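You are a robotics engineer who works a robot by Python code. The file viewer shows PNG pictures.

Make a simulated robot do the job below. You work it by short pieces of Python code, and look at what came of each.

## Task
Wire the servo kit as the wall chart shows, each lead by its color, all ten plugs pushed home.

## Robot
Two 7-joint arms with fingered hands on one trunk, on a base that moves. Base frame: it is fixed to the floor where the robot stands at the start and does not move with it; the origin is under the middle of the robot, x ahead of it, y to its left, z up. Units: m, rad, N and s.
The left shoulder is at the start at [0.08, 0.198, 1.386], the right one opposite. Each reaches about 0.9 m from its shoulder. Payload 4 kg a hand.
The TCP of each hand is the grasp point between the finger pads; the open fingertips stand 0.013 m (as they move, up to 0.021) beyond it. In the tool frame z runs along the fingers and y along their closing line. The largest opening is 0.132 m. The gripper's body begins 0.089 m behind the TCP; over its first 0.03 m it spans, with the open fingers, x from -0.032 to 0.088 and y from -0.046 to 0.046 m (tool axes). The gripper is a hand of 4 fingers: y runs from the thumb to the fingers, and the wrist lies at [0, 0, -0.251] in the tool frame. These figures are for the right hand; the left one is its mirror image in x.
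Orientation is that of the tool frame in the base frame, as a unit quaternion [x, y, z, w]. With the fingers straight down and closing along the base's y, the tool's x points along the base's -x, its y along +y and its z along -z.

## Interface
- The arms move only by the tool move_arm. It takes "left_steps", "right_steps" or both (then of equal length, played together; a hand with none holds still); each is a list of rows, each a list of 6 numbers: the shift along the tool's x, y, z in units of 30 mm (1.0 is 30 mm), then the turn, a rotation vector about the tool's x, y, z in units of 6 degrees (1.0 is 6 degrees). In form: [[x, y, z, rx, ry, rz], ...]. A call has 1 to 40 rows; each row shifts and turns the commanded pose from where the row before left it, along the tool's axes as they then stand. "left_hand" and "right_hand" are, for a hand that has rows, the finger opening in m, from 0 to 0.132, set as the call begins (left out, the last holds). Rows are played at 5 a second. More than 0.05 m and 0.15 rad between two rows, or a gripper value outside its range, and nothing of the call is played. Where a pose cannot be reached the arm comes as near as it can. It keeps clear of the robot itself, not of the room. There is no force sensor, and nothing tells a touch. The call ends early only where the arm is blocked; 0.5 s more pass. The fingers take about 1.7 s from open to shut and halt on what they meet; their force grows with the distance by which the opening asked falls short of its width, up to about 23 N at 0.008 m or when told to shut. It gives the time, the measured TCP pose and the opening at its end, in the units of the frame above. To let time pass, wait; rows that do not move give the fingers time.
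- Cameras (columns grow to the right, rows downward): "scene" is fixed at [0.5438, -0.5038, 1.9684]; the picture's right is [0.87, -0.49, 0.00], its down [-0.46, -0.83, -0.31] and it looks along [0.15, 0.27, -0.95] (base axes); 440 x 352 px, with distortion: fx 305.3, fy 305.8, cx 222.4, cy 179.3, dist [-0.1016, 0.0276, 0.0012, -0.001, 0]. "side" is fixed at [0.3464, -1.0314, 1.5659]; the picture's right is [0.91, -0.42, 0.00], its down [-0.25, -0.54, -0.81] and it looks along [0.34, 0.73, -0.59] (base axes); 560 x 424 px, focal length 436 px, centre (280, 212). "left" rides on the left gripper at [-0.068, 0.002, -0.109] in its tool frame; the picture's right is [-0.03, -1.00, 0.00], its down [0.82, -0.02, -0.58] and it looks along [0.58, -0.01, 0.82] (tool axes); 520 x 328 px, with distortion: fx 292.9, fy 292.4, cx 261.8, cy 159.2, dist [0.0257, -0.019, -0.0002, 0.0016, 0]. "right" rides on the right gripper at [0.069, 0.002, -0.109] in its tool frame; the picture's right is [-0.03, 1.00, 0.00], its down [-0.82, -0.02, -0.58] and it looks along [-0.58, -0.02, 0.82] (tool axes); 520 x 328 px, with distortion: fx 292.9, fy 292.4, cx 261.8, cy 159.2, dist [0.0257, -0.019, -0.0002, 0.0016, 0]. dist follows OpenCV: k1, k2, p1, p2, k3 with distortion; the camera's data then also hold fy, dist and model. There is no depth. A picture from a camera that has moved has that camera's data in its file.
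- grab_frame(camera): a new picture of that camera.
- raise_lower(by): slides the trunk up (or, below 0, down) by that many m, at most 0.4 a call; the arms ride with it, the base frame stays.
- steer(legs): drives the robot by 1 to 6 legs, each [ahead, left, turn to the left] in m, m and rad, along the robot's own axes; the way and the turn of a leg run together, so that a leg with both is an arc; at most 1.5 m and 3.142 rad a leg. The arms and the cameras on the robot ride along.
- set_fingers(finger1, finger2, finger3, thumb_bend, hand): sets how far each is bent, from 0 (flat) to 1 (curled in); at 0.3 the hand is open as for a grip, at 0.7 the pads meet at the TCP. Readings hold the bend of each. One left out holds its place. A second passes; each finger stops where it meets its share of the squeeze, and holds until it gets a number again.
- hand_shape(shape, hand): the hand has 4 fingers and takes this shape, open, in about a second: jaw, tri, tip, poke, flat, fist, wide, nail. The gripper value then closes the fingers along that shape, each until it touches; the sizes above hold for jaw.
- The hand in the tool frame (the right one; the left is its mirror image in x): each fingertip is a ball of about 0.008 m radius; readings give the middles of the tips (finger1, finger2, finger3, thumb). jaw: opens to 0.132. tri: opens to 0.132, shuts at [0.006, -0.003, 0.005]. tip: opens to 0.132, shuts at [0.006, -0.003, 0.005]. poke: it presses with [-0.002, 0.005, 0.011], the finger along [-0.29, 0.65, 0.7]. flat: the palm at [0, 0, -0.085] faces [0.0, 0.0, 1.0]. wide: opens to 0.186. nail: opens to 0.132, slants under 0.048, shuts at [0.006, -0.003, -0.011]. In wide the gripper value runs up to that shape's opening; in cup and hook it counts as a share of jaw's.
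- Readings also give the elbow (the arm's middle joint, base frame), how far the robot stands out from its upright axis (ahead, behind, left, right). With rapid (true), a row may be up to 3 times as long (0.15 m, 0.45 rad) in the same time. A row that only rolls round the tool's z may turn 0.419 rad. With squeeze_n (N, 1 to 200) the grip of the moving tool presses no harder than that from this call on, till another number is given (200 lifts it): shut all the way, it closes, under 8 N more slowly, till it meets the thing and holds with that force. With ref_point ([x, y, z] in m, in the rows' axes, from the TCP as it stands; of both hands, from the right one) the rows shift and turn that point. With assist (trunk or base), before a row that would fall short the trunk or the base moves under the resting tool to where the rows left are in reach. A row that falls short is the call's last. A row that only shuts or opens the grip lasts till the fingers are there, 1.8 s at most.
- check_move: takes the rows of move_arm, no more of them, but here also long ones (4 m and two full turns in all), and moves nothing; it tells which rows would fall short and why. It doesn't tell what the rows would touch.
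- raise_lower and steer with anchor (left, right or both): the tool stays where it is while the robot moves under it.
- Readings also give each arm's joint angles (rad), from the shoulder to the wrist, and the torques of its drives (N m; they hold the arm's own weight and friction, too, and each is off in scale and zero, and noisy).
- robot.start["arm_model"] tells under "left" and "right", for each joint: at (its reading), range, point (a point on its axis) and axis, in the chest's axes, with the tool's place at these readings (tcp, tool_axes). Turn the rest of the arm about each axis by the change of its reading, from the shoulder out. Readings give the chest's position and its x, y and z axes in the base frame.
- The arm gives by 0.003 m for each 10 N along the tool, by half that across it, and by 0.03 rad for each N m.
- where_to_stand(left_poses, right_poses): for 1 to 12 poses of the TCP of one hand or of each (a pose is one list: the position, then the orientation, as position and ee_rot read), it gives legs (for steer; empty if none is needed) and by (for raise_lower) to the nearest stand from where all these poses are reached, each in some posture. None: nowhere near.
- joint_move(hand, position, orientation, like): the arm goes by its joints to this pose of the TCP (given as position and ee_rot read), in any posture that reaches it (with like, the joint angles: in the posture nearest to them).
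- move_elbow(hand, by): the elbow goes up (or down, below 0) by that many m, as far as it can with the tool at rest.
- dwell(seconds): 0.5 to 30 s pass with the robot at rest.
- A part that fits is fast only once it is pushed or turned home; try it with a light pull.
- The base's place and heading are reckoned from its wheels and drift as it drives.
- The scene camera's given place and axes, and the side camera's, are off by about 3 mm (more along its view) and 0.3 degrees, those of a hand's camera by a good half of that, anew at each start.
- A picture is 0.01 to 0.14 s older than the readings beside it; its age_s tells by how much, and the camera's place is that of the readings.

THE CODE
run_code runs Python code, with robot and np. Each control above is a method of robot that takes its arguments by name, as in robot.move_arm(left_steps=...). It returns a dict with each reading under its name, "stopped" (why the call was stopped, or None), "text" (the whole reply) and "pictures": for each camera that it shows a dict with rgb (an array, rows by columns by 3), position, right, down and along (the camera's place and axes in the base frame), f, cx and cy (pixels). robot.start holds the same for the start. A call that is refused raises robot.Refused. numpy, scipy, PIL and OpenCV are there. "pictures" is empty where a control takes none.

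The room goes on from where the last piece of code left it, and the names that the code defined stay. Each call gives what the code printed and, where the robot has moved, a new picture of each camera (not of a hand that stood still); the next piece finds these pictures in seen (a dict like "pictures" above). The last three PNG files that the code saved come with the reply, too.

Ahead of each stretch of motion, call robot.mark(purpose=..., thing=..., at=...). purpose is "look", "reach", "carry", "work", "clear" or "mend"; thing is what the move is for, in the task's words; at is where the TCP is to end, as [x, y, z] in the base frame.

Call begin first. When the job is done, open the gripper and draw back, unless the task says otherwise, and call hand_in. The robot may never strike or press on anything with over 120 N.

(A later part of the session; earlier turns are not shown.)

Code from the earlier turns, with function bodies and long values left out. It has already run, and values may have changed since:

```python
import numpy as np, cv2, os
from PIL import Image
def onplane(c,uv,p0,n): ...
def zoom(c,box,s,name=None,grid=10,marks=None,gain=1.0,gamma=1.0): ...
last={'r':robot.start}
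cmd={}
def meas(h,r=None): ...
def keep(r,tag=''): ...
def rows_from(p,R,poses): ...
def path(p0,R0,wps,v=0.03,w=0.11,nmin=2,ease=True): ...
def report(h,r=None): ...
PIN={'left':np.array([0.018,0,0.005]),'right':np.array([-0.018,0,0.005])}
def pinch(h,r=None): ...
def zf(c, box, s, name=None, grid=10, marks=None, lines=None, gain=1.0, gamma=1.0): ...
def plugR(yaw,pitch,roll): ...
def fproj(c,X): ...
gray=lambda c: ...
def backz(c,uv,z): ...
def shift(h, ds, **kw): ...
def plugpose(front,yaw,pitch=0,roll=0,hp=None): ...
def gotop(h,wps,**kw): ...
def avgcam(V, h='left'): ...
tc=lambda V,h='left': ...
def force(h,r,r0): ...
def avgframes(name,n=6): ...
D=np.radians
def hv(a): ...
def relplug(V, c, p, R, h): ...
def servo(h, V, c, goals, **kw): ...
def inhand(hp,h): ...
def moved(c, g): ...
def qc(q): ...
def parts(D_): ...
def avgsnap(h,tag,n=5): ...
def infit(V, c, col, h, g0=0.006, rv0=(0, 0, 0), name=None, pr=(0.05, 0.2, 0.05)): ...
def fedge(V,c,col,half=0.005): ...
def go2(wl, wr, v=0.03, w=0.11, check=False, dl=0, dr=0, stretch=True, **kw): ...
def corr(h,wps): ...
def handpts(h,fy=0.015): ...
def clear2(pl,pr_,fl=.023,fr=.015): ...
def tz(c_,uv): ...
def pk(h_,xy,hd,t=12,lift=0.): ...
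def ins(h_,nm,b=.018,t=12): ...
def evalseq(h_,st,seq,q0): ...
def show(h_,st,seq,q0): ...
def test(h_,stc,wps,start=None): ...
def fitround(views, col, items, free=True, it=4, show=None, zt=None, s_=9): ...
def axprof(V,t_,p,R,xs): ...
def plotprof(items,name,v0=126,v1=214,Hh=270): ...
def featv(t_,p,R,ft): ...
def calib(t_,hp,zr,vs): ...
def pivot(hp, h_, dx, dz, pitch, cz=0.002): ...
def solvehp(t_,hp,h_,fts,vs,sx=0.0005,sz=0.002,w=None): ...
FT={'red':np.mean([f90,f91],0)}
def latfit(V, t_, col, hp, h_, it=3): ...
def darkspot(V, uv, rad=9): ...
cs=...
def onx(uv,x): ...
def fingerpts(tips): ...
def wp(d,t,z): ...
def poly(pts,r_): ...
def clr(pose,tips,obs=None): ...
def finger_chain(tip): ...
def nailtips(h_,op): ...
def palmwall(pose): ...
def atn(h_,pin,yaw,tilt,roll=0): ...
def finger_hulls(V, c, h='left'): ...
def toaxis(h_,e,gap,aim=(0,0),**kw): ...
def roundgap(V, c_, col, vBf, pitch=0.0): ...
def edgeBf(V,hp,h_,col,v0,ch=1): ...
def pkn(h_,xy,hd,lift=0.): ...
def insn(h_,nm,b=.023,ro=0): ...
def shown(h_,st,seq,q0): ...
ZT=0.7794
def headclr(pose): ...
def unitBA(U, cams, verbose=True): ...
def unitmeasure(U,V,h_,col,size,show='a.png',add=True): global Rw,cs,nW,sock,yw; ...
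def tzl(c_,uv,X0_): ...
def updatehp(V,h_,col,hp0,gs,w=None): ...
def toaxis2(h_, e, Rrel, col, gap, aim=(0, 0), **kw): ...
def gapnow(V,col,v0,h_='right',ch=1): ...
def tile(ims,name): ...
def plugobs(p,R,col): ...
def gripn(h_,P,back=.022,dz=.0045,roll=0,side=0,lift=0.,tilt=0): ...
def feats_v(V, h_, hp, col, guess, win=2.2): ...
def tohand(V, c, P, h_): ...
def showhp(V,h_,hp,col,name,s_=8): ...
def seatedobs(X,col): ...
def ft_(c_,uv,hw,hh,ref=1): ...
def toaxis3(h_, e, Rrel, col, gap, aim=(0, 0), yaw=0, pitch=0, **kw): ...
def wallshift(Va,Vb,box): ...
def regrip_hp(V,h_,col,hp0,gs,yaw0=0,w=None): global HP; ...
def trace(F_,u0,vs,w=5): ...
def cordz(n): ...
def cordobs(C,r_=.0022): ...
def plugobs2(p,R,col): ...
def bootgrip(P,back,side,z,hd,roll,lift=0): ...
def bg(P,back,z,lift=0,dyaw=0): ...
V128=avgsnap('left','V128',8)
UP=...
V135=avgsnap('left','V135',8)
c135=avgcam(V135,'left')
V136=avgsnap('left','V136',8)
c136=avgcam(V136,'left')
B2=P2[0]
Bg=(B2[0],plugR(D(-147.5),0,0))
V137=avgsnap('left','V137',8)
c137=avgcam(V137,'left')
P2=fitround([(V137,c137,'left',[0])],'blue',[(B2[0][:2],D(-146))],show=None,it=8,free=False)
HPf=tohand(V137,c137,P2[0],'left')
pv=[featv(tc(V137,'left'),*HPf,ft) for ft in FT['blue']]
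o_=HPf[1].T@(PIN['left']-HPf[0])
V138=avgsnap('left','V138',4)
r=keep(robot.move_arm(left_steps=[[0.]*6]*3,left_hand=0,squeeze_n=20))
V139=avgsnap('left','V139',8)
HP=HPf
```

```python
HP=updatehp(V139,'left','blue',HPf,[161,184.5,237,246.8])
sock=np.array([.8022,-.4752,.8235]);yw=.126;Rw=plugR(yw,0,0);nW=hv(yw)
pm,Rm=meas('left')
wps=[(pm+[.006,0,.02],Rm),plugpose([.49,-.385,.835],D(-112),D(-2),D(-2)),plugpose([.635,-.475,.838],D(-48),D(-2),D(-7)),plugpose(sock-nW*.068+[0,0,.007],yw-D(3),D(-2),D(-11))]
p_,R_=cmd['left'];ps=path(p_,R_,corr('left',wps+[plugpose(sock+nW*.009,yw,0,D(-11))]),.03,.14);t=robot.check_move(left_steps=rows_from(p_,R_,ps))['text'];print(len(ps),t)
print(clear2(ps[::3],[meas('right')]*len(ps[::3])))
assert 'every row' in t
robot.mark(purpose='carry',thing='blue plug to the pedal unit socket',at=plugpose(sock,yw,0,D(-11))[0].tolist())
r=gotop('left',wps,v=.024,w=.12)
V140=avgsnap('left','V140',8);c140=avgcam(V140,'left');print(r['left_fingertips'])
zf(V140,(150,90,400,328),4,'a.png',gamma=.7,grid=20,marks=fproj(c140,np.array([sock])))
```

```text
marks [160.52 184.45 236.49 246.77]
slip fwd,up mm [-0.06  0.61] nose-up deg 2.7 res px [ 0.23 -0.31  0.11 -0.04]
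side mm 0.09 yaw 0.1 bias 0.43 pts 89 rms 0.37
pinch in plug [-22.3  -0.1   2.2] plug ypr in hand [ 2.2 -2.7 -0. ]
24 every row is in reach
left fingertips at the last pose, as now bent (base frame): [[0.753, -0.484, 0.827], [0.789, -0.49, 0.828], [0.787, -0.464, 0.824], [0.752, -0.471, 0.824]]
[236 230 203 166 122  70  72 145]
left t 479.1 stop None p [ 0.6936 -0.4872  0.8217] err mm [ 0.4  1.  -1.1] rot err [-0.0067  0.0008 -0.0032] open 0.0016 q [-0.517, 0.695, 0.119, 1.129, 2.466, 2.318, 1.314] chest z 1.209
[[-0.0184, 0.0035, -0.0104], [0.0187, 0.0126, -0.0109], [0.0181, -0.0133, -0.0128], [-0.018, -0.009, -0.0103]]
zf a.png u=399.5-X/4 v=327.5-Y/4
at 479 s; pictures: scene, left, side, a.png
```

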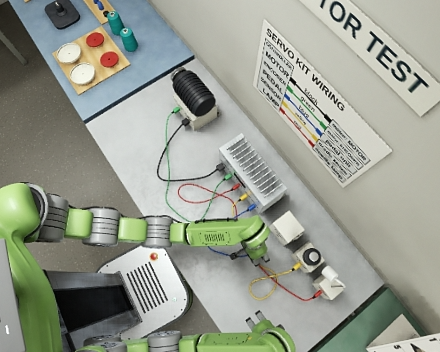

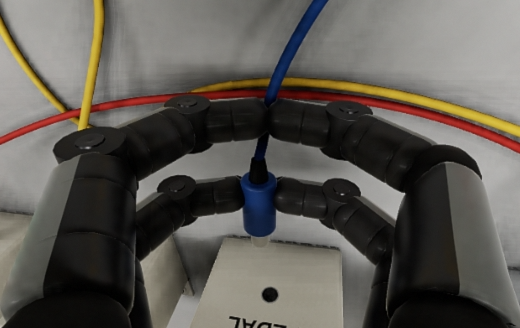

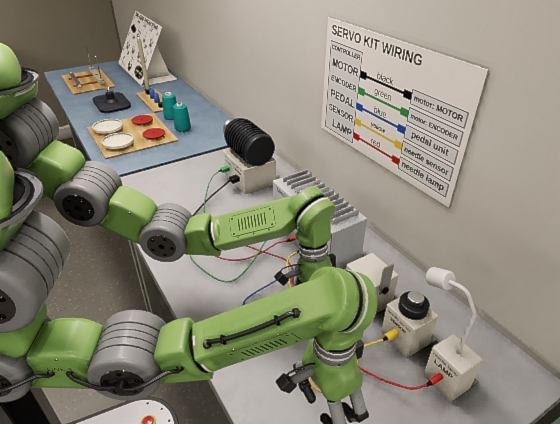

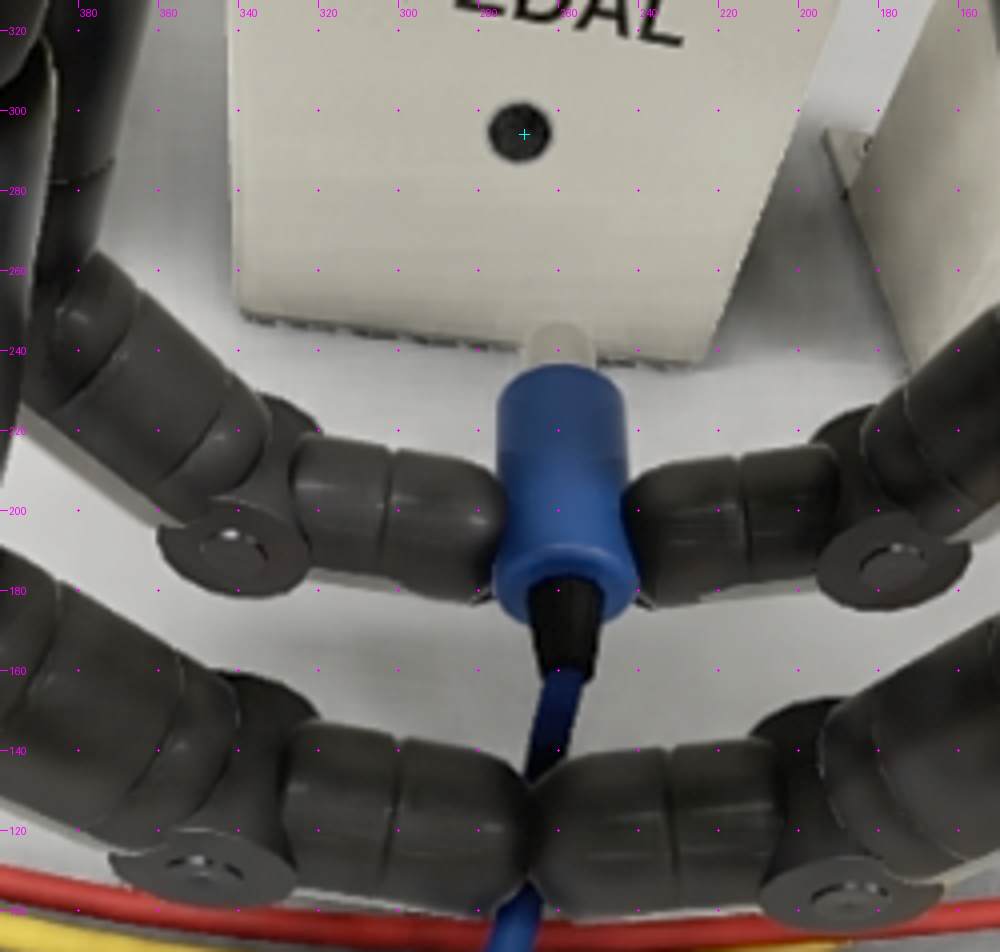

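```python
HP=updatehp(V140,'left','blue',HPf,[160.5,184,236.5,246.8],w=[.3,.3,.3,.5])
u140,E_=darkspot(V140,[269.5,294.5],12);s1=onplane(c140,u140,sock,nW);print(u140,s1)
r=servo('left',V140,c140,[plugpose(s1-nW*.027+[0,0,.0003],yw+D(.5),D(-1),D(-11))],v=.011)
V141=avgsnap('left','V141',8);c141=avgcam(V141,'left')
zf(V141,(150,130,400,328),4,'a.png',gamma=.7,grid=20,marks=fproj(c141,np.array([s1])))
```

```text
marks [160.04 184.11 236.49 247.03]
slip fwd,up mm [-0.06  0.45] nose-up deg 3.2 res px [ 0.26 -0.34  0.11 -0.09]
side mm 0.08 yaw 0.1 bias 0.16 pts 89 rms 0.28
pinch in plug [-22.3  -0.1   2.3] plug ypr in hand [ 2.2 -3.2 -0. ]
[269.488  294.2531] [ 0.8021 -0.4744  0.8237]
left t 480.6 stop None p [ 0.7353 -0.4852  0.8147] err mm [ 0.4  0.4 -2.5] rot err [-0.0027  0.0023 -0.0045] open 0.0016 q [-0.478, 0.908, 0.002, 0.887, 2.59, 2.121, 1.435] chest z 1.209
zf a.png u=399.5-X/4 v=327.5-Y/4
at 481 s; pictures: scene, left, side, a.png
```

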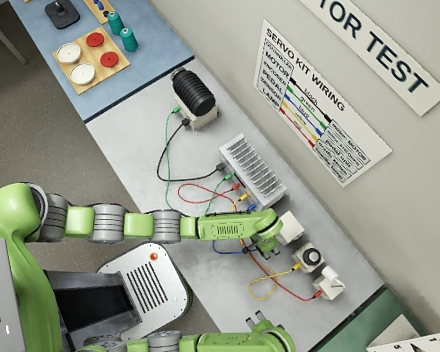

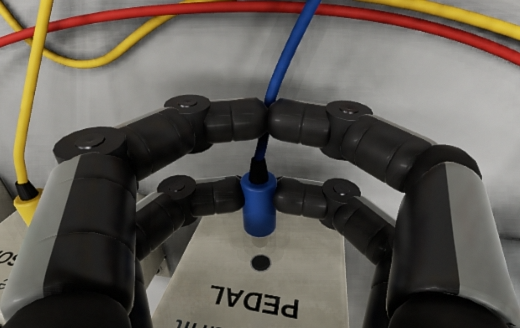

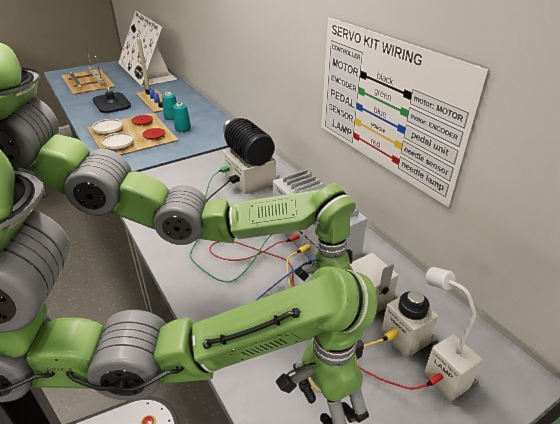

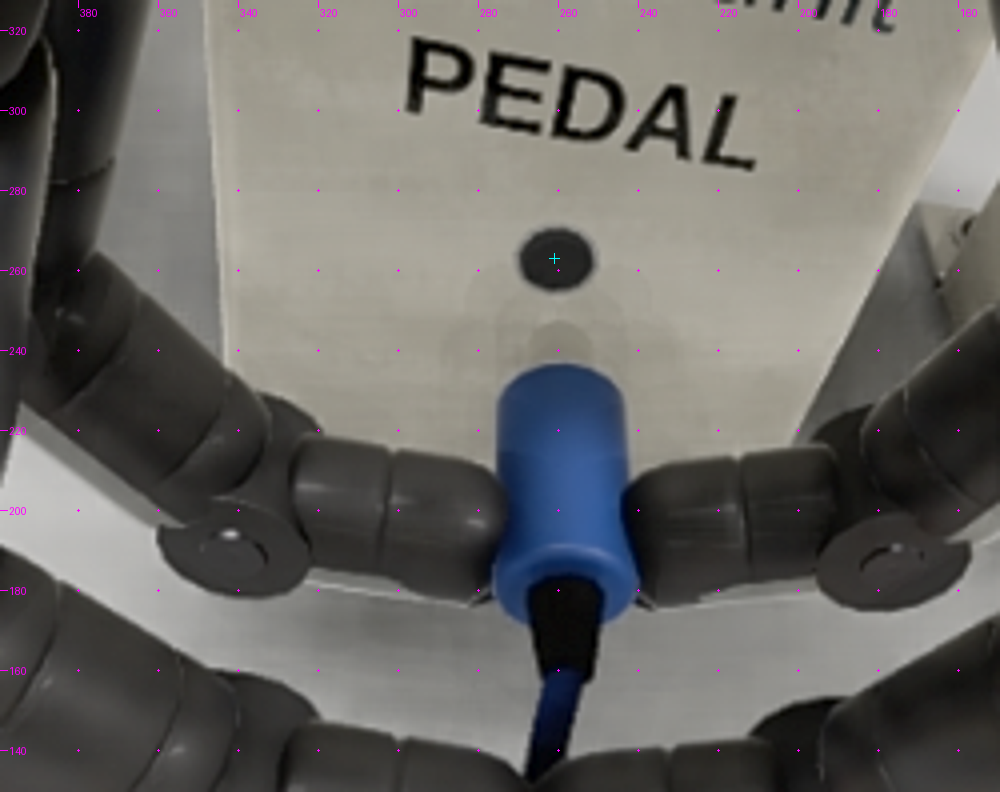

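```python
u141,E_=darkspot(V141,[260.5,262.7],13);X0_=s1.copy()
UD={'X0':s1.copy(),'yaw':.126,'z':.8233,'sz':.0007,'cams':[c140,c141],'spots':{0:u140,1:u141},
    'feats':[ft_(c141,a,.005,.005) for a in([291,307],[272,303],[253,300],[235,296],[218,293])]}
e,Rrel=unitmeasure(UD,V141,'left','blue',.010)
X_=np.array([onplane(cs[1],e_,sock,nW) for e_ in E_]);print('dia',1e3*np.ptp(X_@Rw[:,1]),1e3*np.ptp(X_[:,2]))
b_=backz(cs[0],[[338,249.5],[226,236.8]],ZT);print(np.arctan2(*(b_[1]-b_[0])[:2][::-1])+np.pi/2,(b_-sock)@nW)
# the same word is printed on the controller: compare its size
def rect(V,c,X,res=.0002):
    ts=np.arange(.032,-.032,-res);zs=np.arange(.031,.012,-res);T,Z=np.meshgrid(ts,zs);P_=X+T.reshape(-1,1)*Rw[:,1]+Z.reshape(-1,1)*[0,0,1.];uv=fproj(c,P_).reshape(T.shape+(2,)).astype(np.float32)
    return cv2.remap(gray(V).astype(np.float32),uv[...,0],uv[...,1],cv2.INTER_CUBIC)
sv=(cs,sock,yw);ccP,sP,_=unitBA(UP,UP['cams'],False)
A_=rect(V128,ccP[3],sP);B_=rect(V141,cs[1],sock);cc_,M_=cv2.findTransformECC(A_[8:-8,30:-20],B_,np.array([[1,0,30],[0,1,8]],np.float32),cv2.MOTION_AFFINE,(3,100,1e-7),None,3);print(cc_,M_)
```

```text
socket [ 0.8025 -0.4747  0.8233] yaw 0.1260 seen [1, 1] cost 0/29 cams [[-0.1, -0.2, -0.1], [0.0, 0.2, 0.0]]
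tip from socket (in, left, up) mm [-17.01   0.04   0.57] yaw,pitch(down),roll deg [  0.4  -1.1 -10.8]
pinch from socket (in,left,up) mm [-49.5   0.2   2.3] tilt -2.1 roll -10.8 yaw -2.1
zf None u=298.5-X/9 v=285.5-Y/9
zf None u=298.5-X/9 v=285.5-Y/9
dia 10.409579023950123 10.295001355818734
0.12874028344268562 [0.0031 0.0034]
0.9870791897440396 [[ 1.0016  0.0021 29.8951]
 [-0.0002  1.0035  7.6246]]
at 481 s; pictures: a.png
```

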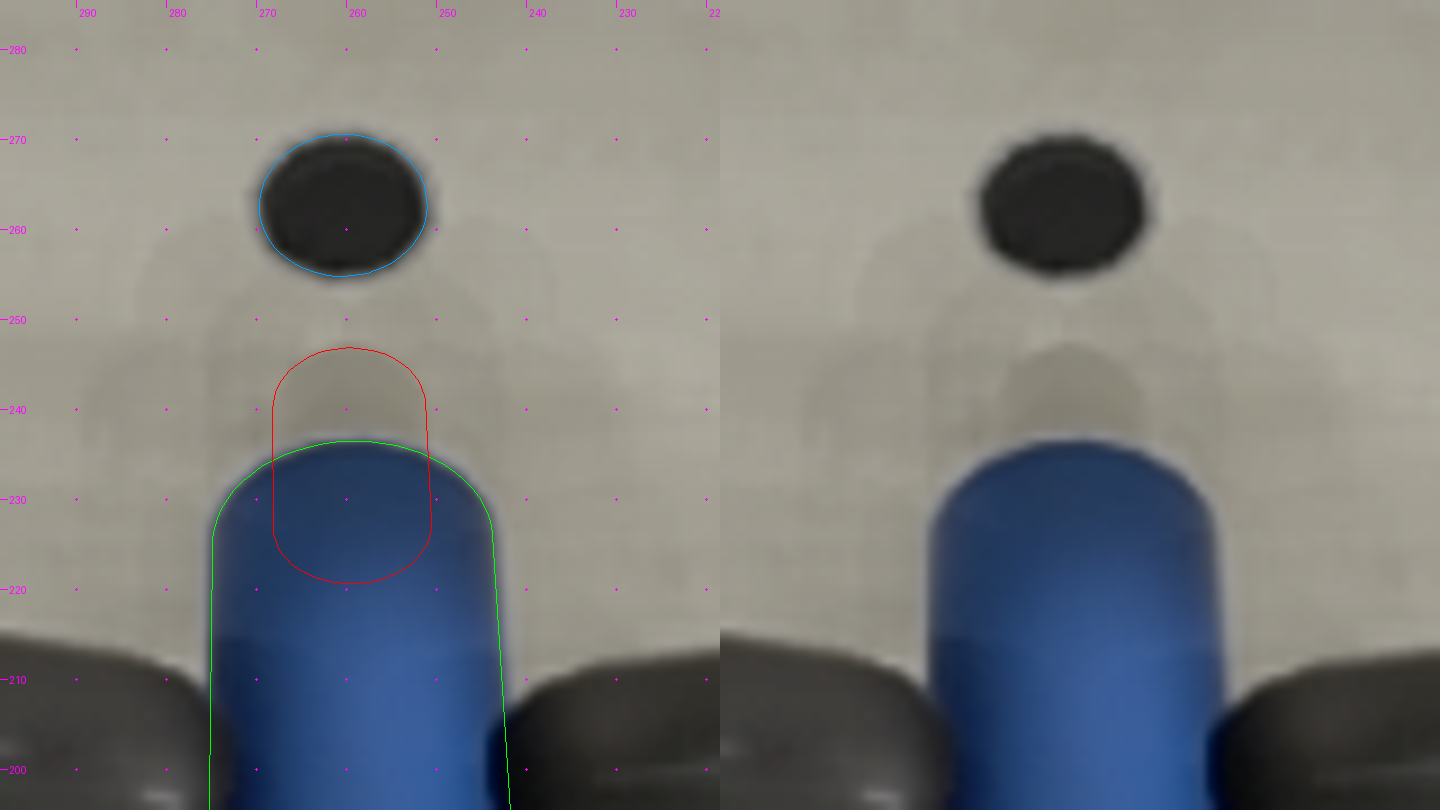

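```python
r=toaxis3('left',e,Rrel,'blue',.002,aim=(0,.0002),yaw=.3,pitch=-.8,v=.006)
V142=avgsnap('left','V142',8)
e,Rrel=unitmeasure(UD,V142,'left','blue',.010);print(feats_v(V142,'left',HP,'blue',[160,184,236.5,246.8]))
```

```text
left t 481.9 stop None p [ 0.7504 -0.483   0.8158] err mm [ 0.6  0.7 -1.3] rot err [-0.0045  0.0016 -0.0038] open 0.0016 q [-0.463, 0.995, -0.044, 0.782, 2.641, 2.039, 1.457] chest z 1.209
socket [ 0.8027 -0.4747  0.8233] yaw 0.1261 seen [1, 6, 5] cost 0/45 cams [[-0.0, -0.2, -0.0], [0.0, 0.2, 0.2], [-0.1, -0.0, -0.2]]
tip from socket (in, left, up) mm [-2.04  0.38  0.71] yaw,pitch(down),roll deg [  0.3  -0.8 -10.9]
pinch from socket (in,left,up) mm [-34.6   0.5   2.6] tilt -2.4 roll -10.9 yaw -2.1
zf None u=298.5-X/9 v=285.5-Y/9
zf None u=298.5-X/9 v=285.5-Y/9
[160.14 184.06 236.46 247.49]
at 482 s; pictures: scene, left, side, a.png
```

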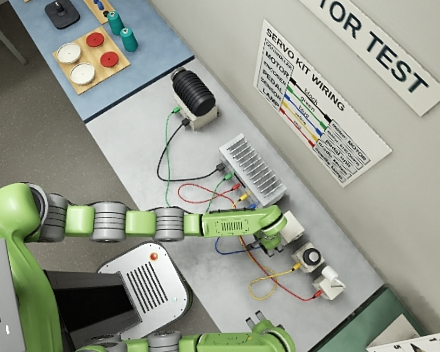

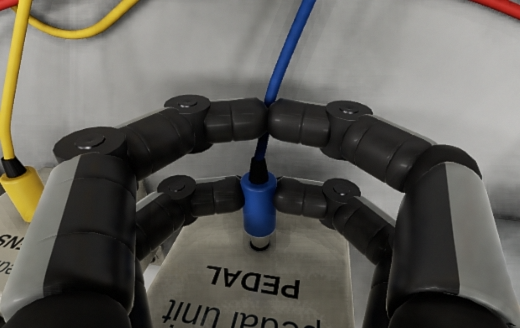

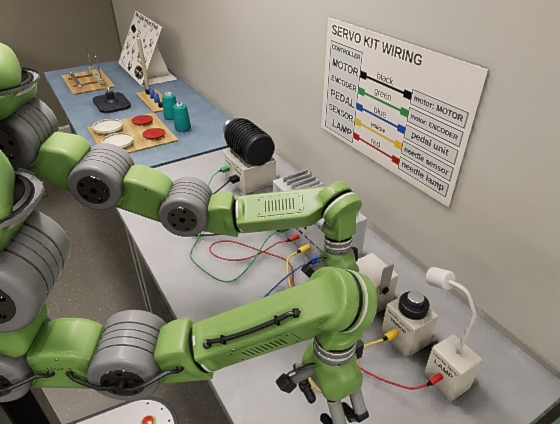

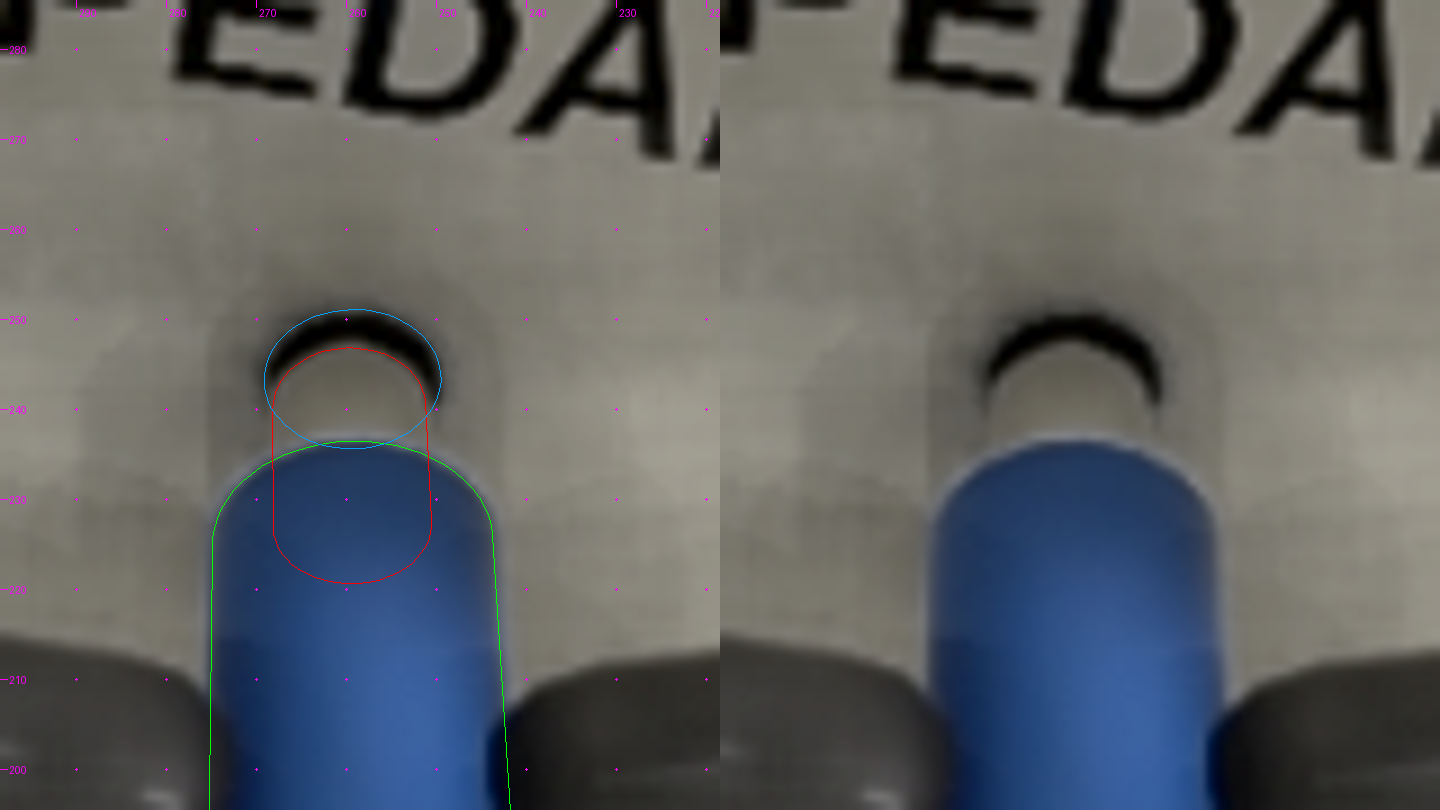

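```python
robot.mark(purpose='work',thing='blue plug into the pedal unit socket',at=(meas('left')[0]+nW*.013).tolist())
r0=last['r'];p0_=pinch('left')
r=shift('left',[Rw@[.001,-.0003,-.0005],Rw@[.005,-.0003,-.0004],Rw@[.0115,-.0003,.0002]],v=.0035)
V143=avgsnap('left','V143');print('moved',np.round(1e3*Rw.T@(pinch('left')-p0_),2),'F',force('left',r,r0))
e,Rrel=unitmeasure(UD,V143,'left','blue',.010,add=False);print(feats_v(V143,'left',HP,'blue',[159.5,183.5,236]))
```

```text
left t 483.4 stop None p [ 0.7599 -0.483   0.8154] err mm [-1.3 -0.5 -1.9] rot err [-0.0025  0.0041 -0.0001] open 0.0015 q [-0.456, 1.075, -0.087, 0.684, 2.686, 1.957, 1.487] chest z 1.2092
pinch [ 0.778  -0.4793  0.8255]
moved [ 9.44 -1.15 -0.44] F [ 7.5 -2.3 -0.2]
socket [ 0.8029 -0.4746  0.8233] yaw 0.1263 seen [1, 6, 5, 5] cost 1/61 cams [[0.0, -0.1, 0.0], [0.1, 0.2, 0.2], [0.1, 0.0, -0.2], [-0.3, -0.1, -0.0]]
tip from socket (in, left, up) mm [ 6.21 -1.16 -0.04] yaw,pitch(down),roll deg [  0.6  -0.6 -10.8]
pinch from socket (in,left,up) mm [-26.3  -1.2   1.9] tilt -2.5 roll -10.9 yaw -1.8
zf None u=298.5-X/9 v=285.5-Y/9
zf None u=298.5-X/9 v=285.5-Y/9
[158.86 182.86 236.45]
at 483 s; pictures: scene, left, side, a.png
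```

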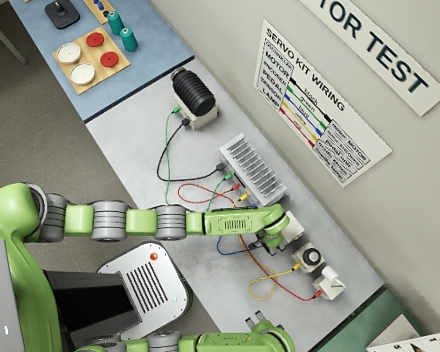

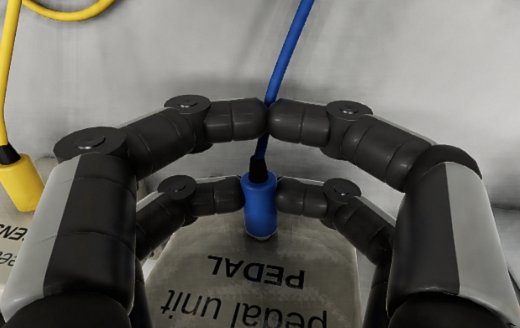

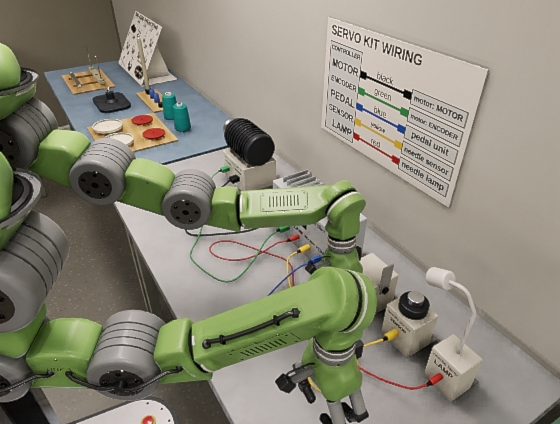

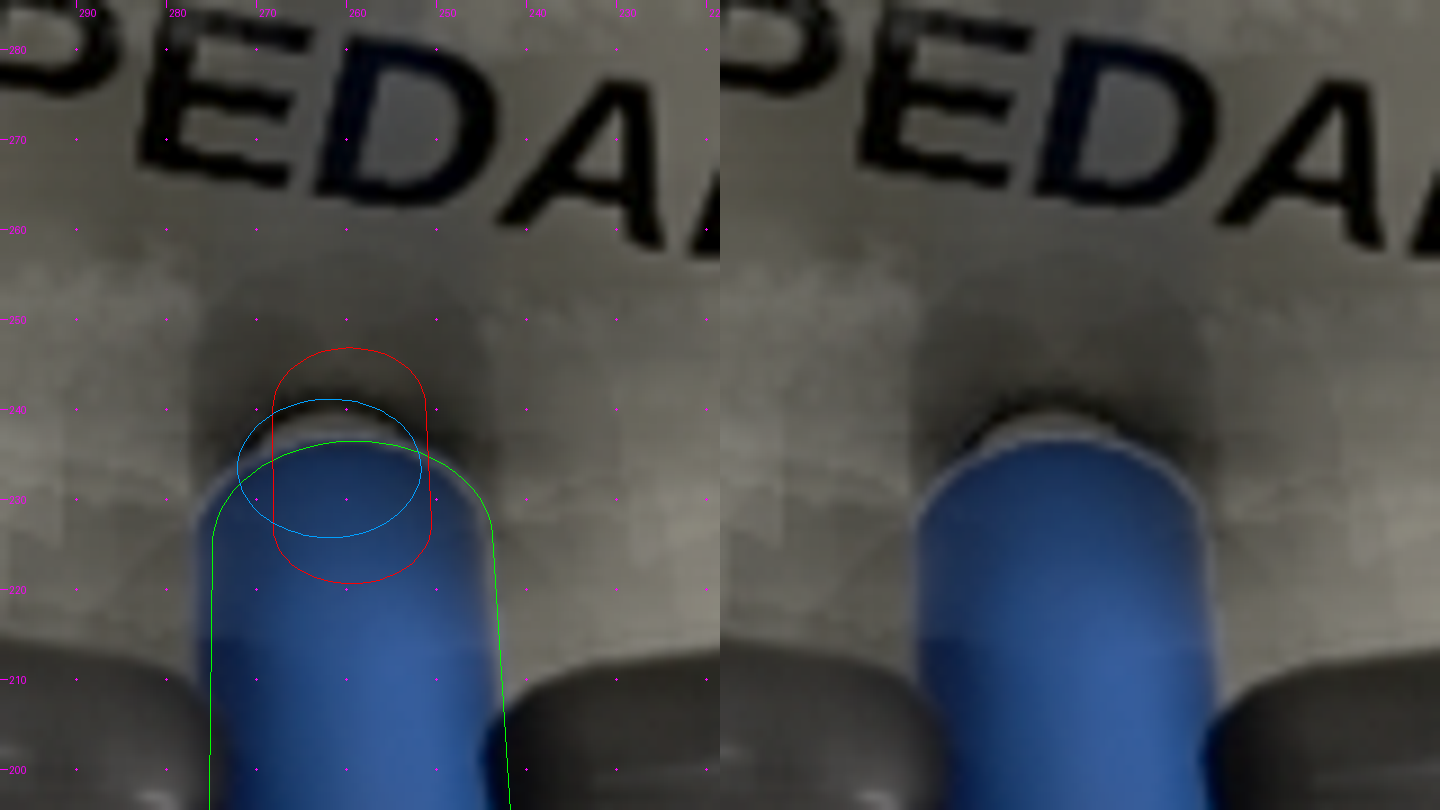

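```python
r=shift('left',[Rw@[.002,.0012,.0004],Rw@[.0075,.0019,.0009]],v=.0035)
V144=avgsnap('left','V144');print('moved',np.round(1e3*Rw.T@(pinch('left')-p0_),2),'F',force('left',r,r0))
e,Rrel=unitmeasure(UD,V144,'left','blue',.010,add=False);print(feats_v(V144,'left',HP,'blue',[158.5,182.5,235]),gapnow(V144,'blue',235,'left',ch=0))
```

```text
left t 484.6 stop None p [ 0.7652 -0.4804  0.8156] err mm [-3.2 -0.7 -2.6] rot err [-0.0026  0.0057 -0.0042] open 0.0015 q [-0.447, 1.122, -0.11, 0.625, 2.709, 1.911, 1.492] chest z 1.2093
pinch [ 0.7834 -0.4768  0.8257]
moved [15.05  0.68 -0.27] F [11.1 -0.1 -0.2]
socket [ 0.8024 -0.4746  0.8234] yaw 0.1261 seen [1, 6, 5, 3] cost 0/57 cams [[-0.1, -0.2, -0.1], [-0.0, 0.2, 0.1], [-0.2, -0.0, -0.3], [0.2, -0.0, 0.2]]
tip from socket (in, left, up) mm [12.07  0.08  0.42] yaw,pitch(down),roll deg [  0.3  -0.6 -10.8]
pinch from socket (in,left,up) mm [-20.4   0.2   2.4] tilt -2.6 roll -10.9 yaw -2.1
zf None u=298.5-X/9 v=285.5-Y/9
zf None u=298.5-X/9 v=285.5-Y/9
[158.85 182.87 235.51] (235.53, -1.54)
at 485 s; pictures: scene, left, side, a.png
```

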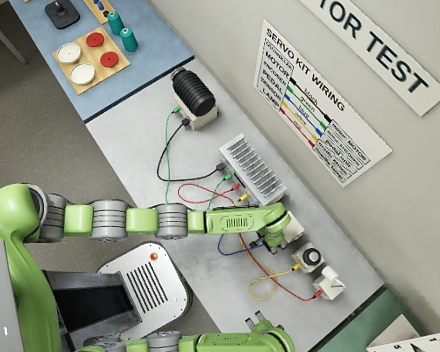

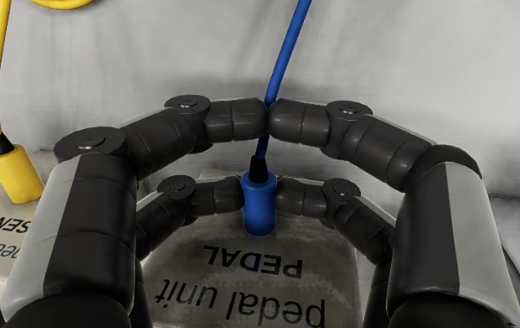

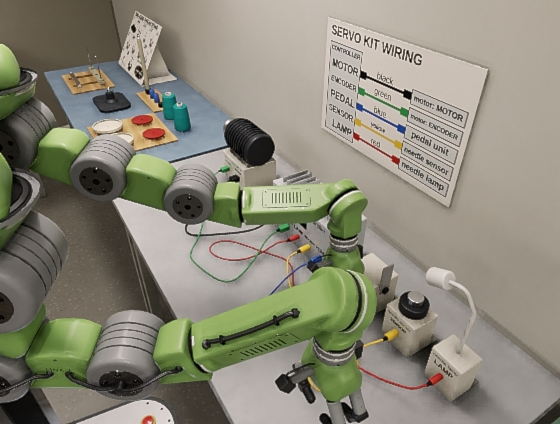

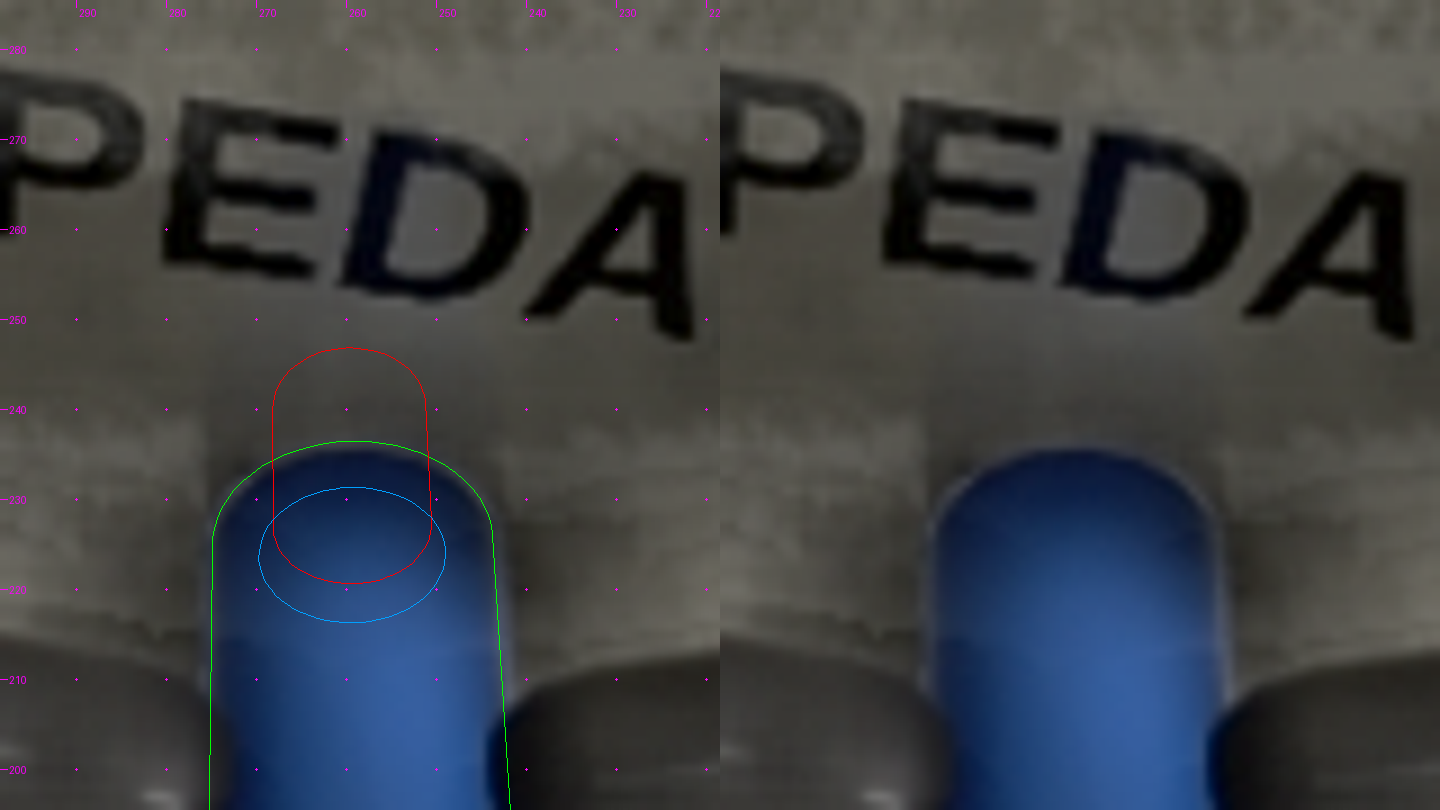

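```python
r=shift('left',[Rw@[.0024,.0002,.0001]],v=.003)
V145=avgsnap('left','V145');print('moved',np.round(1e3*Rw.T@(pinch('left')-p0_),2),'F',force('left',r,r0))
e,Rrel=unitmeasure(UD,V145,'left','blue',.010,add=False,show=None);print(feats_v(V145,'left',HP,'blue',[158.5,182.5,235]),gapnow(V145,'blue',235,'left',ch=0))
print('text shift',wallshift(V144,V145,(220,245,300,278)),'front shift',wallshift(V144,V145,(243,222,276,241)),'boot shift',wallshift(V144,V145,(246,155,270,192)))
```

```text
left t 485.4 stop None p [ 0.7657 -0.4803  0.8156] err mm [-5.1 -1.1 -2.7] rot err [-0.0047  0.0076 -0.0044] open 0.0016 q [-0.445, 1.147, -0.122, 0.593, 2.724, 1.887, 1.499] chest z 1.2088
pinch [ 0.7839 -0.4767  0.8257]
moved [15.58  0.74 -0.31] F [18.2 -1.5 -1.1]
socket [ 0.8027 -0.4745  0.8233] yaw 0.1262 seen [1, 6, 5, 3] cost 1/57 cams [[-0.0, -0.0, -0.0], [0.1, 0.3, 0.2], [-0.0, 0.1, -0.2], [-0.0, -0.5, 0.0]]
tip from socket (in, left, up) mm [12.73 -0.02  0.23] yaw,pitch(down),roll deg [  0.3  -0.5 -10.8]
pinch from socket (in,left,up) mm [-19.8   0.1   2.3] tilt -2.7 roll -10.9 yaw -2.0
[157.94 182.19 234.9 ] (234.85, -1.58)
text shift [-0.02 -0.71  0.99] front shift [-0.02 -0.31  0.95] boot shift [ 0.16 -0.85  1.  ]
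at 485 s; pictures: scene, side
```

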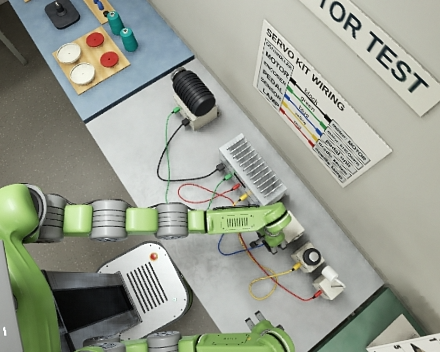

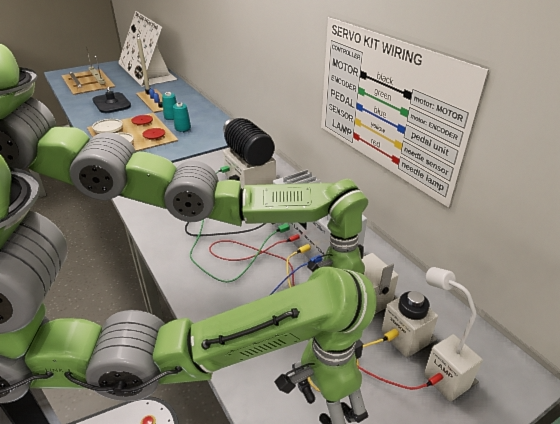

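```python
robot.mark(purpose='work',thing='light pull on the blue plug in the pedal unit',at=(meas('left')[0]-nW*.001).tolist())
r=shift('left',[Rw@[-.0103,-.0014,-.001]],v=.0035)
V146=avgsnap('left','V146');print('moved',np.round(1e3*Rw.T@(pinch('left')-p0_),2),'F',force('left',r,r0))
e,Rrel=unitmeasure(UD,V146,'left','blue',.010,add=False);print(feats_v(V146,'left',HP,'blue',[160.5,184.5,236.5]),gapnow(V146,'blue',236.5,'left',ch=0))
pc,Rc=cmd['left'];upv=-Rc[:,2]
w1=[(pc+upv*.016-nW*.001,Rc),(pc+upv*.036-nW*.05,Rc)]
wend=atn('left',[.585,-.30,.915],D(7),0,0)
ps=path(pc,Rc,w1,v=.016)[:-2];ps+=path(*ps[-1],[wend],v=.028,ease=False)[:-1];ps+=[(wend[0]+(ps[-1][0]-wend[0])*.3,wend[1]),wend]
rows=[[0.]*6]*2+rows_from(pc,Rc,ps);print(len(rows),robot.check_move(left_steps=rows)['text'])
```

```text
left t 486.4 stop None p [ 0.7634 -0.4807  0.8153] err mm [ 2.6  1.2 -2. ] rot err [-0.0044 -0.0004 -0.0036] open 0.0016 q [-0.452, 1.08, -0.086, 0.675, 2.686, 1.95, 1.482] chest z 1.2103
pinch [ 0.7815 -0.4771  0.8255]
moved [13.17  0.65 -0.46] F [-2.3 -0.3  0.6]
socket [ 0.8026 -0.4746  0.8233] yaw 0.1262 seen [1, 6, 5, 3] cost 0/57 cams [[-0.0, -0.1, -0.0], [0.0, 0.2, 0.1], [-0.1, 0.0, -0.3], [0.0, -0.1, 0.2]]
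tip from socket (in, left, up) mm [11.63  0.03  0.48] yaw,pitch(down),roll deg [  0.3  -0.9 -10.8]
pinch from socket (in,left,up) mm [-20.9   0.2   2.3] tilt -2.3 roll -10.9 yaw -2.1
zf None u=298.5-X/9 v=285.5-Y/9
zf None u=298.5-X/9 v=285.5-Y/9
[160.58 184.17 236.46] (236.49, -1.7)
17 left hand would fall short: row 16, 17 (row 16: joint 3, 6 at its end (1 is at the shoulder); short by 0.006 m and 0.0 rad; the last pose is in reach with the trunk moved by 0.05 m; with assist the robot looks for a place from which the rows are in reach)
left fingertips at the last pose, as now bent (base frame): [[0.551, -0.307, 0.913], [0.588, -0.312, 0.913], [0.584, -0.286, 0.914], [0.549, -0.295, 0.913]]
at 486 s; pictures: scene, side, a.png
```

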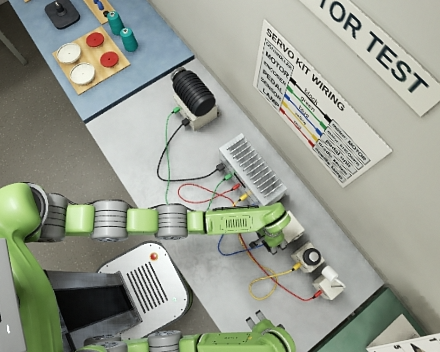

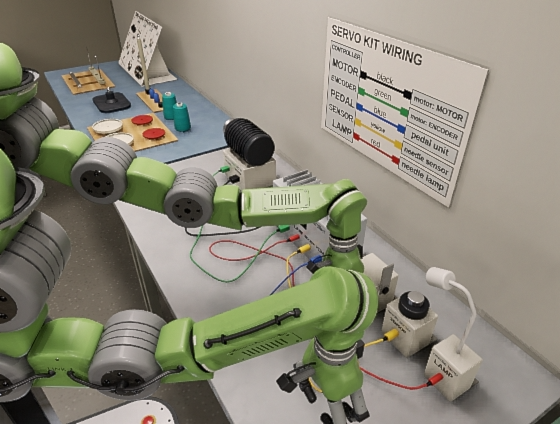

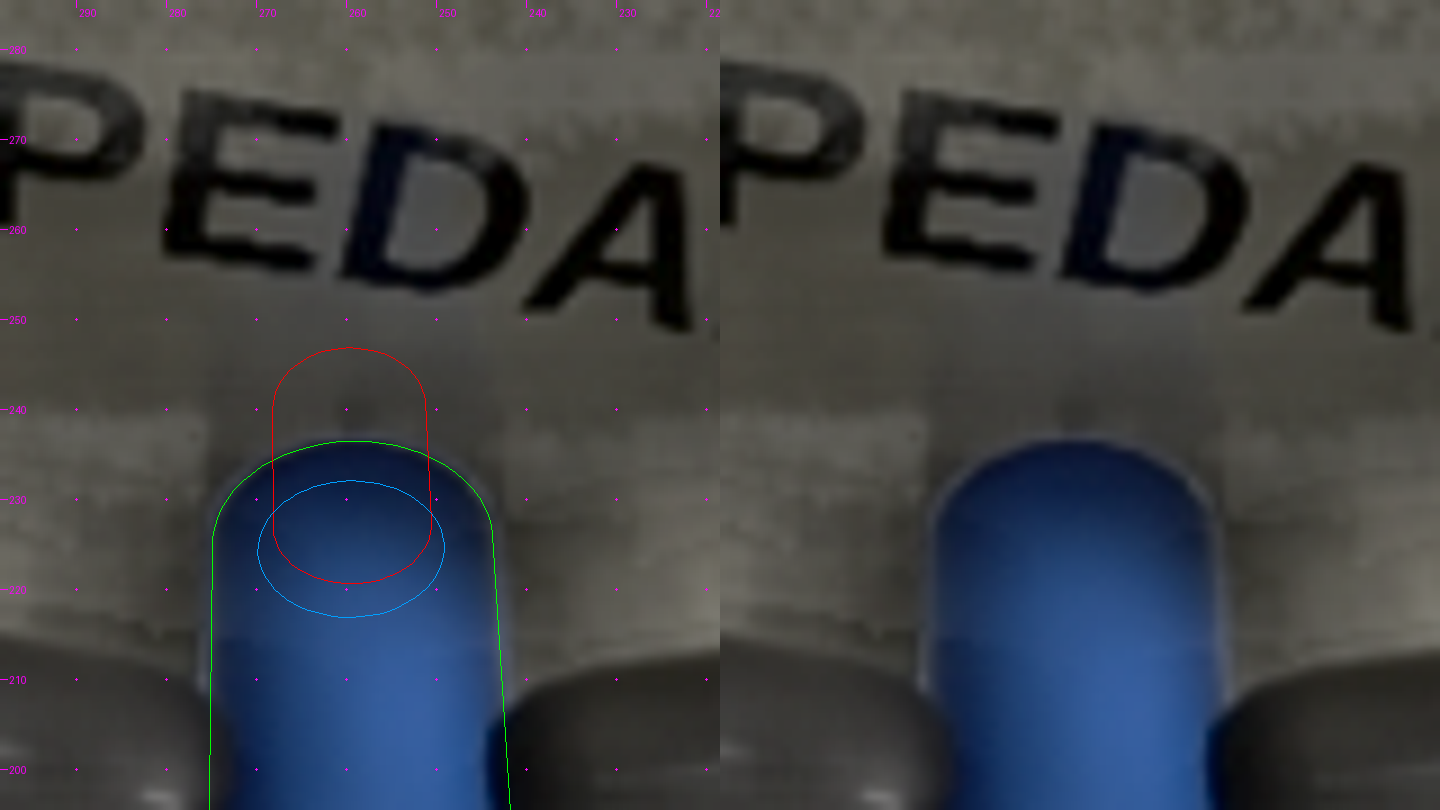

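```python
wend=atn('left',[.60,-.30,.915],D(7),D(14),0)
ps=path(pc,Rc,w1,v=.016)[:-2];ps+=path(*ps[-1],[wend],v=.028,ease=False)[:-1];ps+=[(wend[0]+(ps[-1][0]-wend[0])*.3,wend[1]),wend]
rows=[[0.]*6]*2+rows_from(pc,Rc,ps);t=robot.check_move(left_steps=rows)['text'];print(len(rows),t)
assert 'every row' in t
robot.mark(purpose='clear',thing='blue plug in the pedal unit',at=wend[0].tolist())
r=keep(robot.move_arm(left_steps=rows,left_hand=.022,squeeze_n=200));cmd['left']=ps[-1];report('left')
V147=avgsnap('left','V147',10);S_=avgframes('scene',12);S2_=avgframes('side',12)
Image.fromarray(V147['rgb'][::-1,::-1]).resize((1560,984),Image.LANCZOS).save('a.png')
zoom(S2_,(175,105,500,424),4,'b.png',grid=0,gamma=.85)
zoom(S_,(145,55,365,325),5,'c.png',grid=0,gamma=.85)
```

```text
17 every row is in reach
left fingertips at the last pose, as now bent (base frame): [[0.567, -0.308, 0.904], [0.602, -0.313, 0.913], [0.599, -0.287, 0.914], [0.565, -0.295, 0.904]]
left t 491.9 stop None p [ 0.5863 -0.3012  0.8986] err mm [ 1.   0.6 -1.4] rot err [-0.0007  0.0073 -0.0052] open 0.0229 q [-0.424, -0.374, 1.248, 1.4, 1.691, 2.88, 0.723] chest z 1.2101
at 492 s; pictures: scene, left, side, a.png, b.png, c.png
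```

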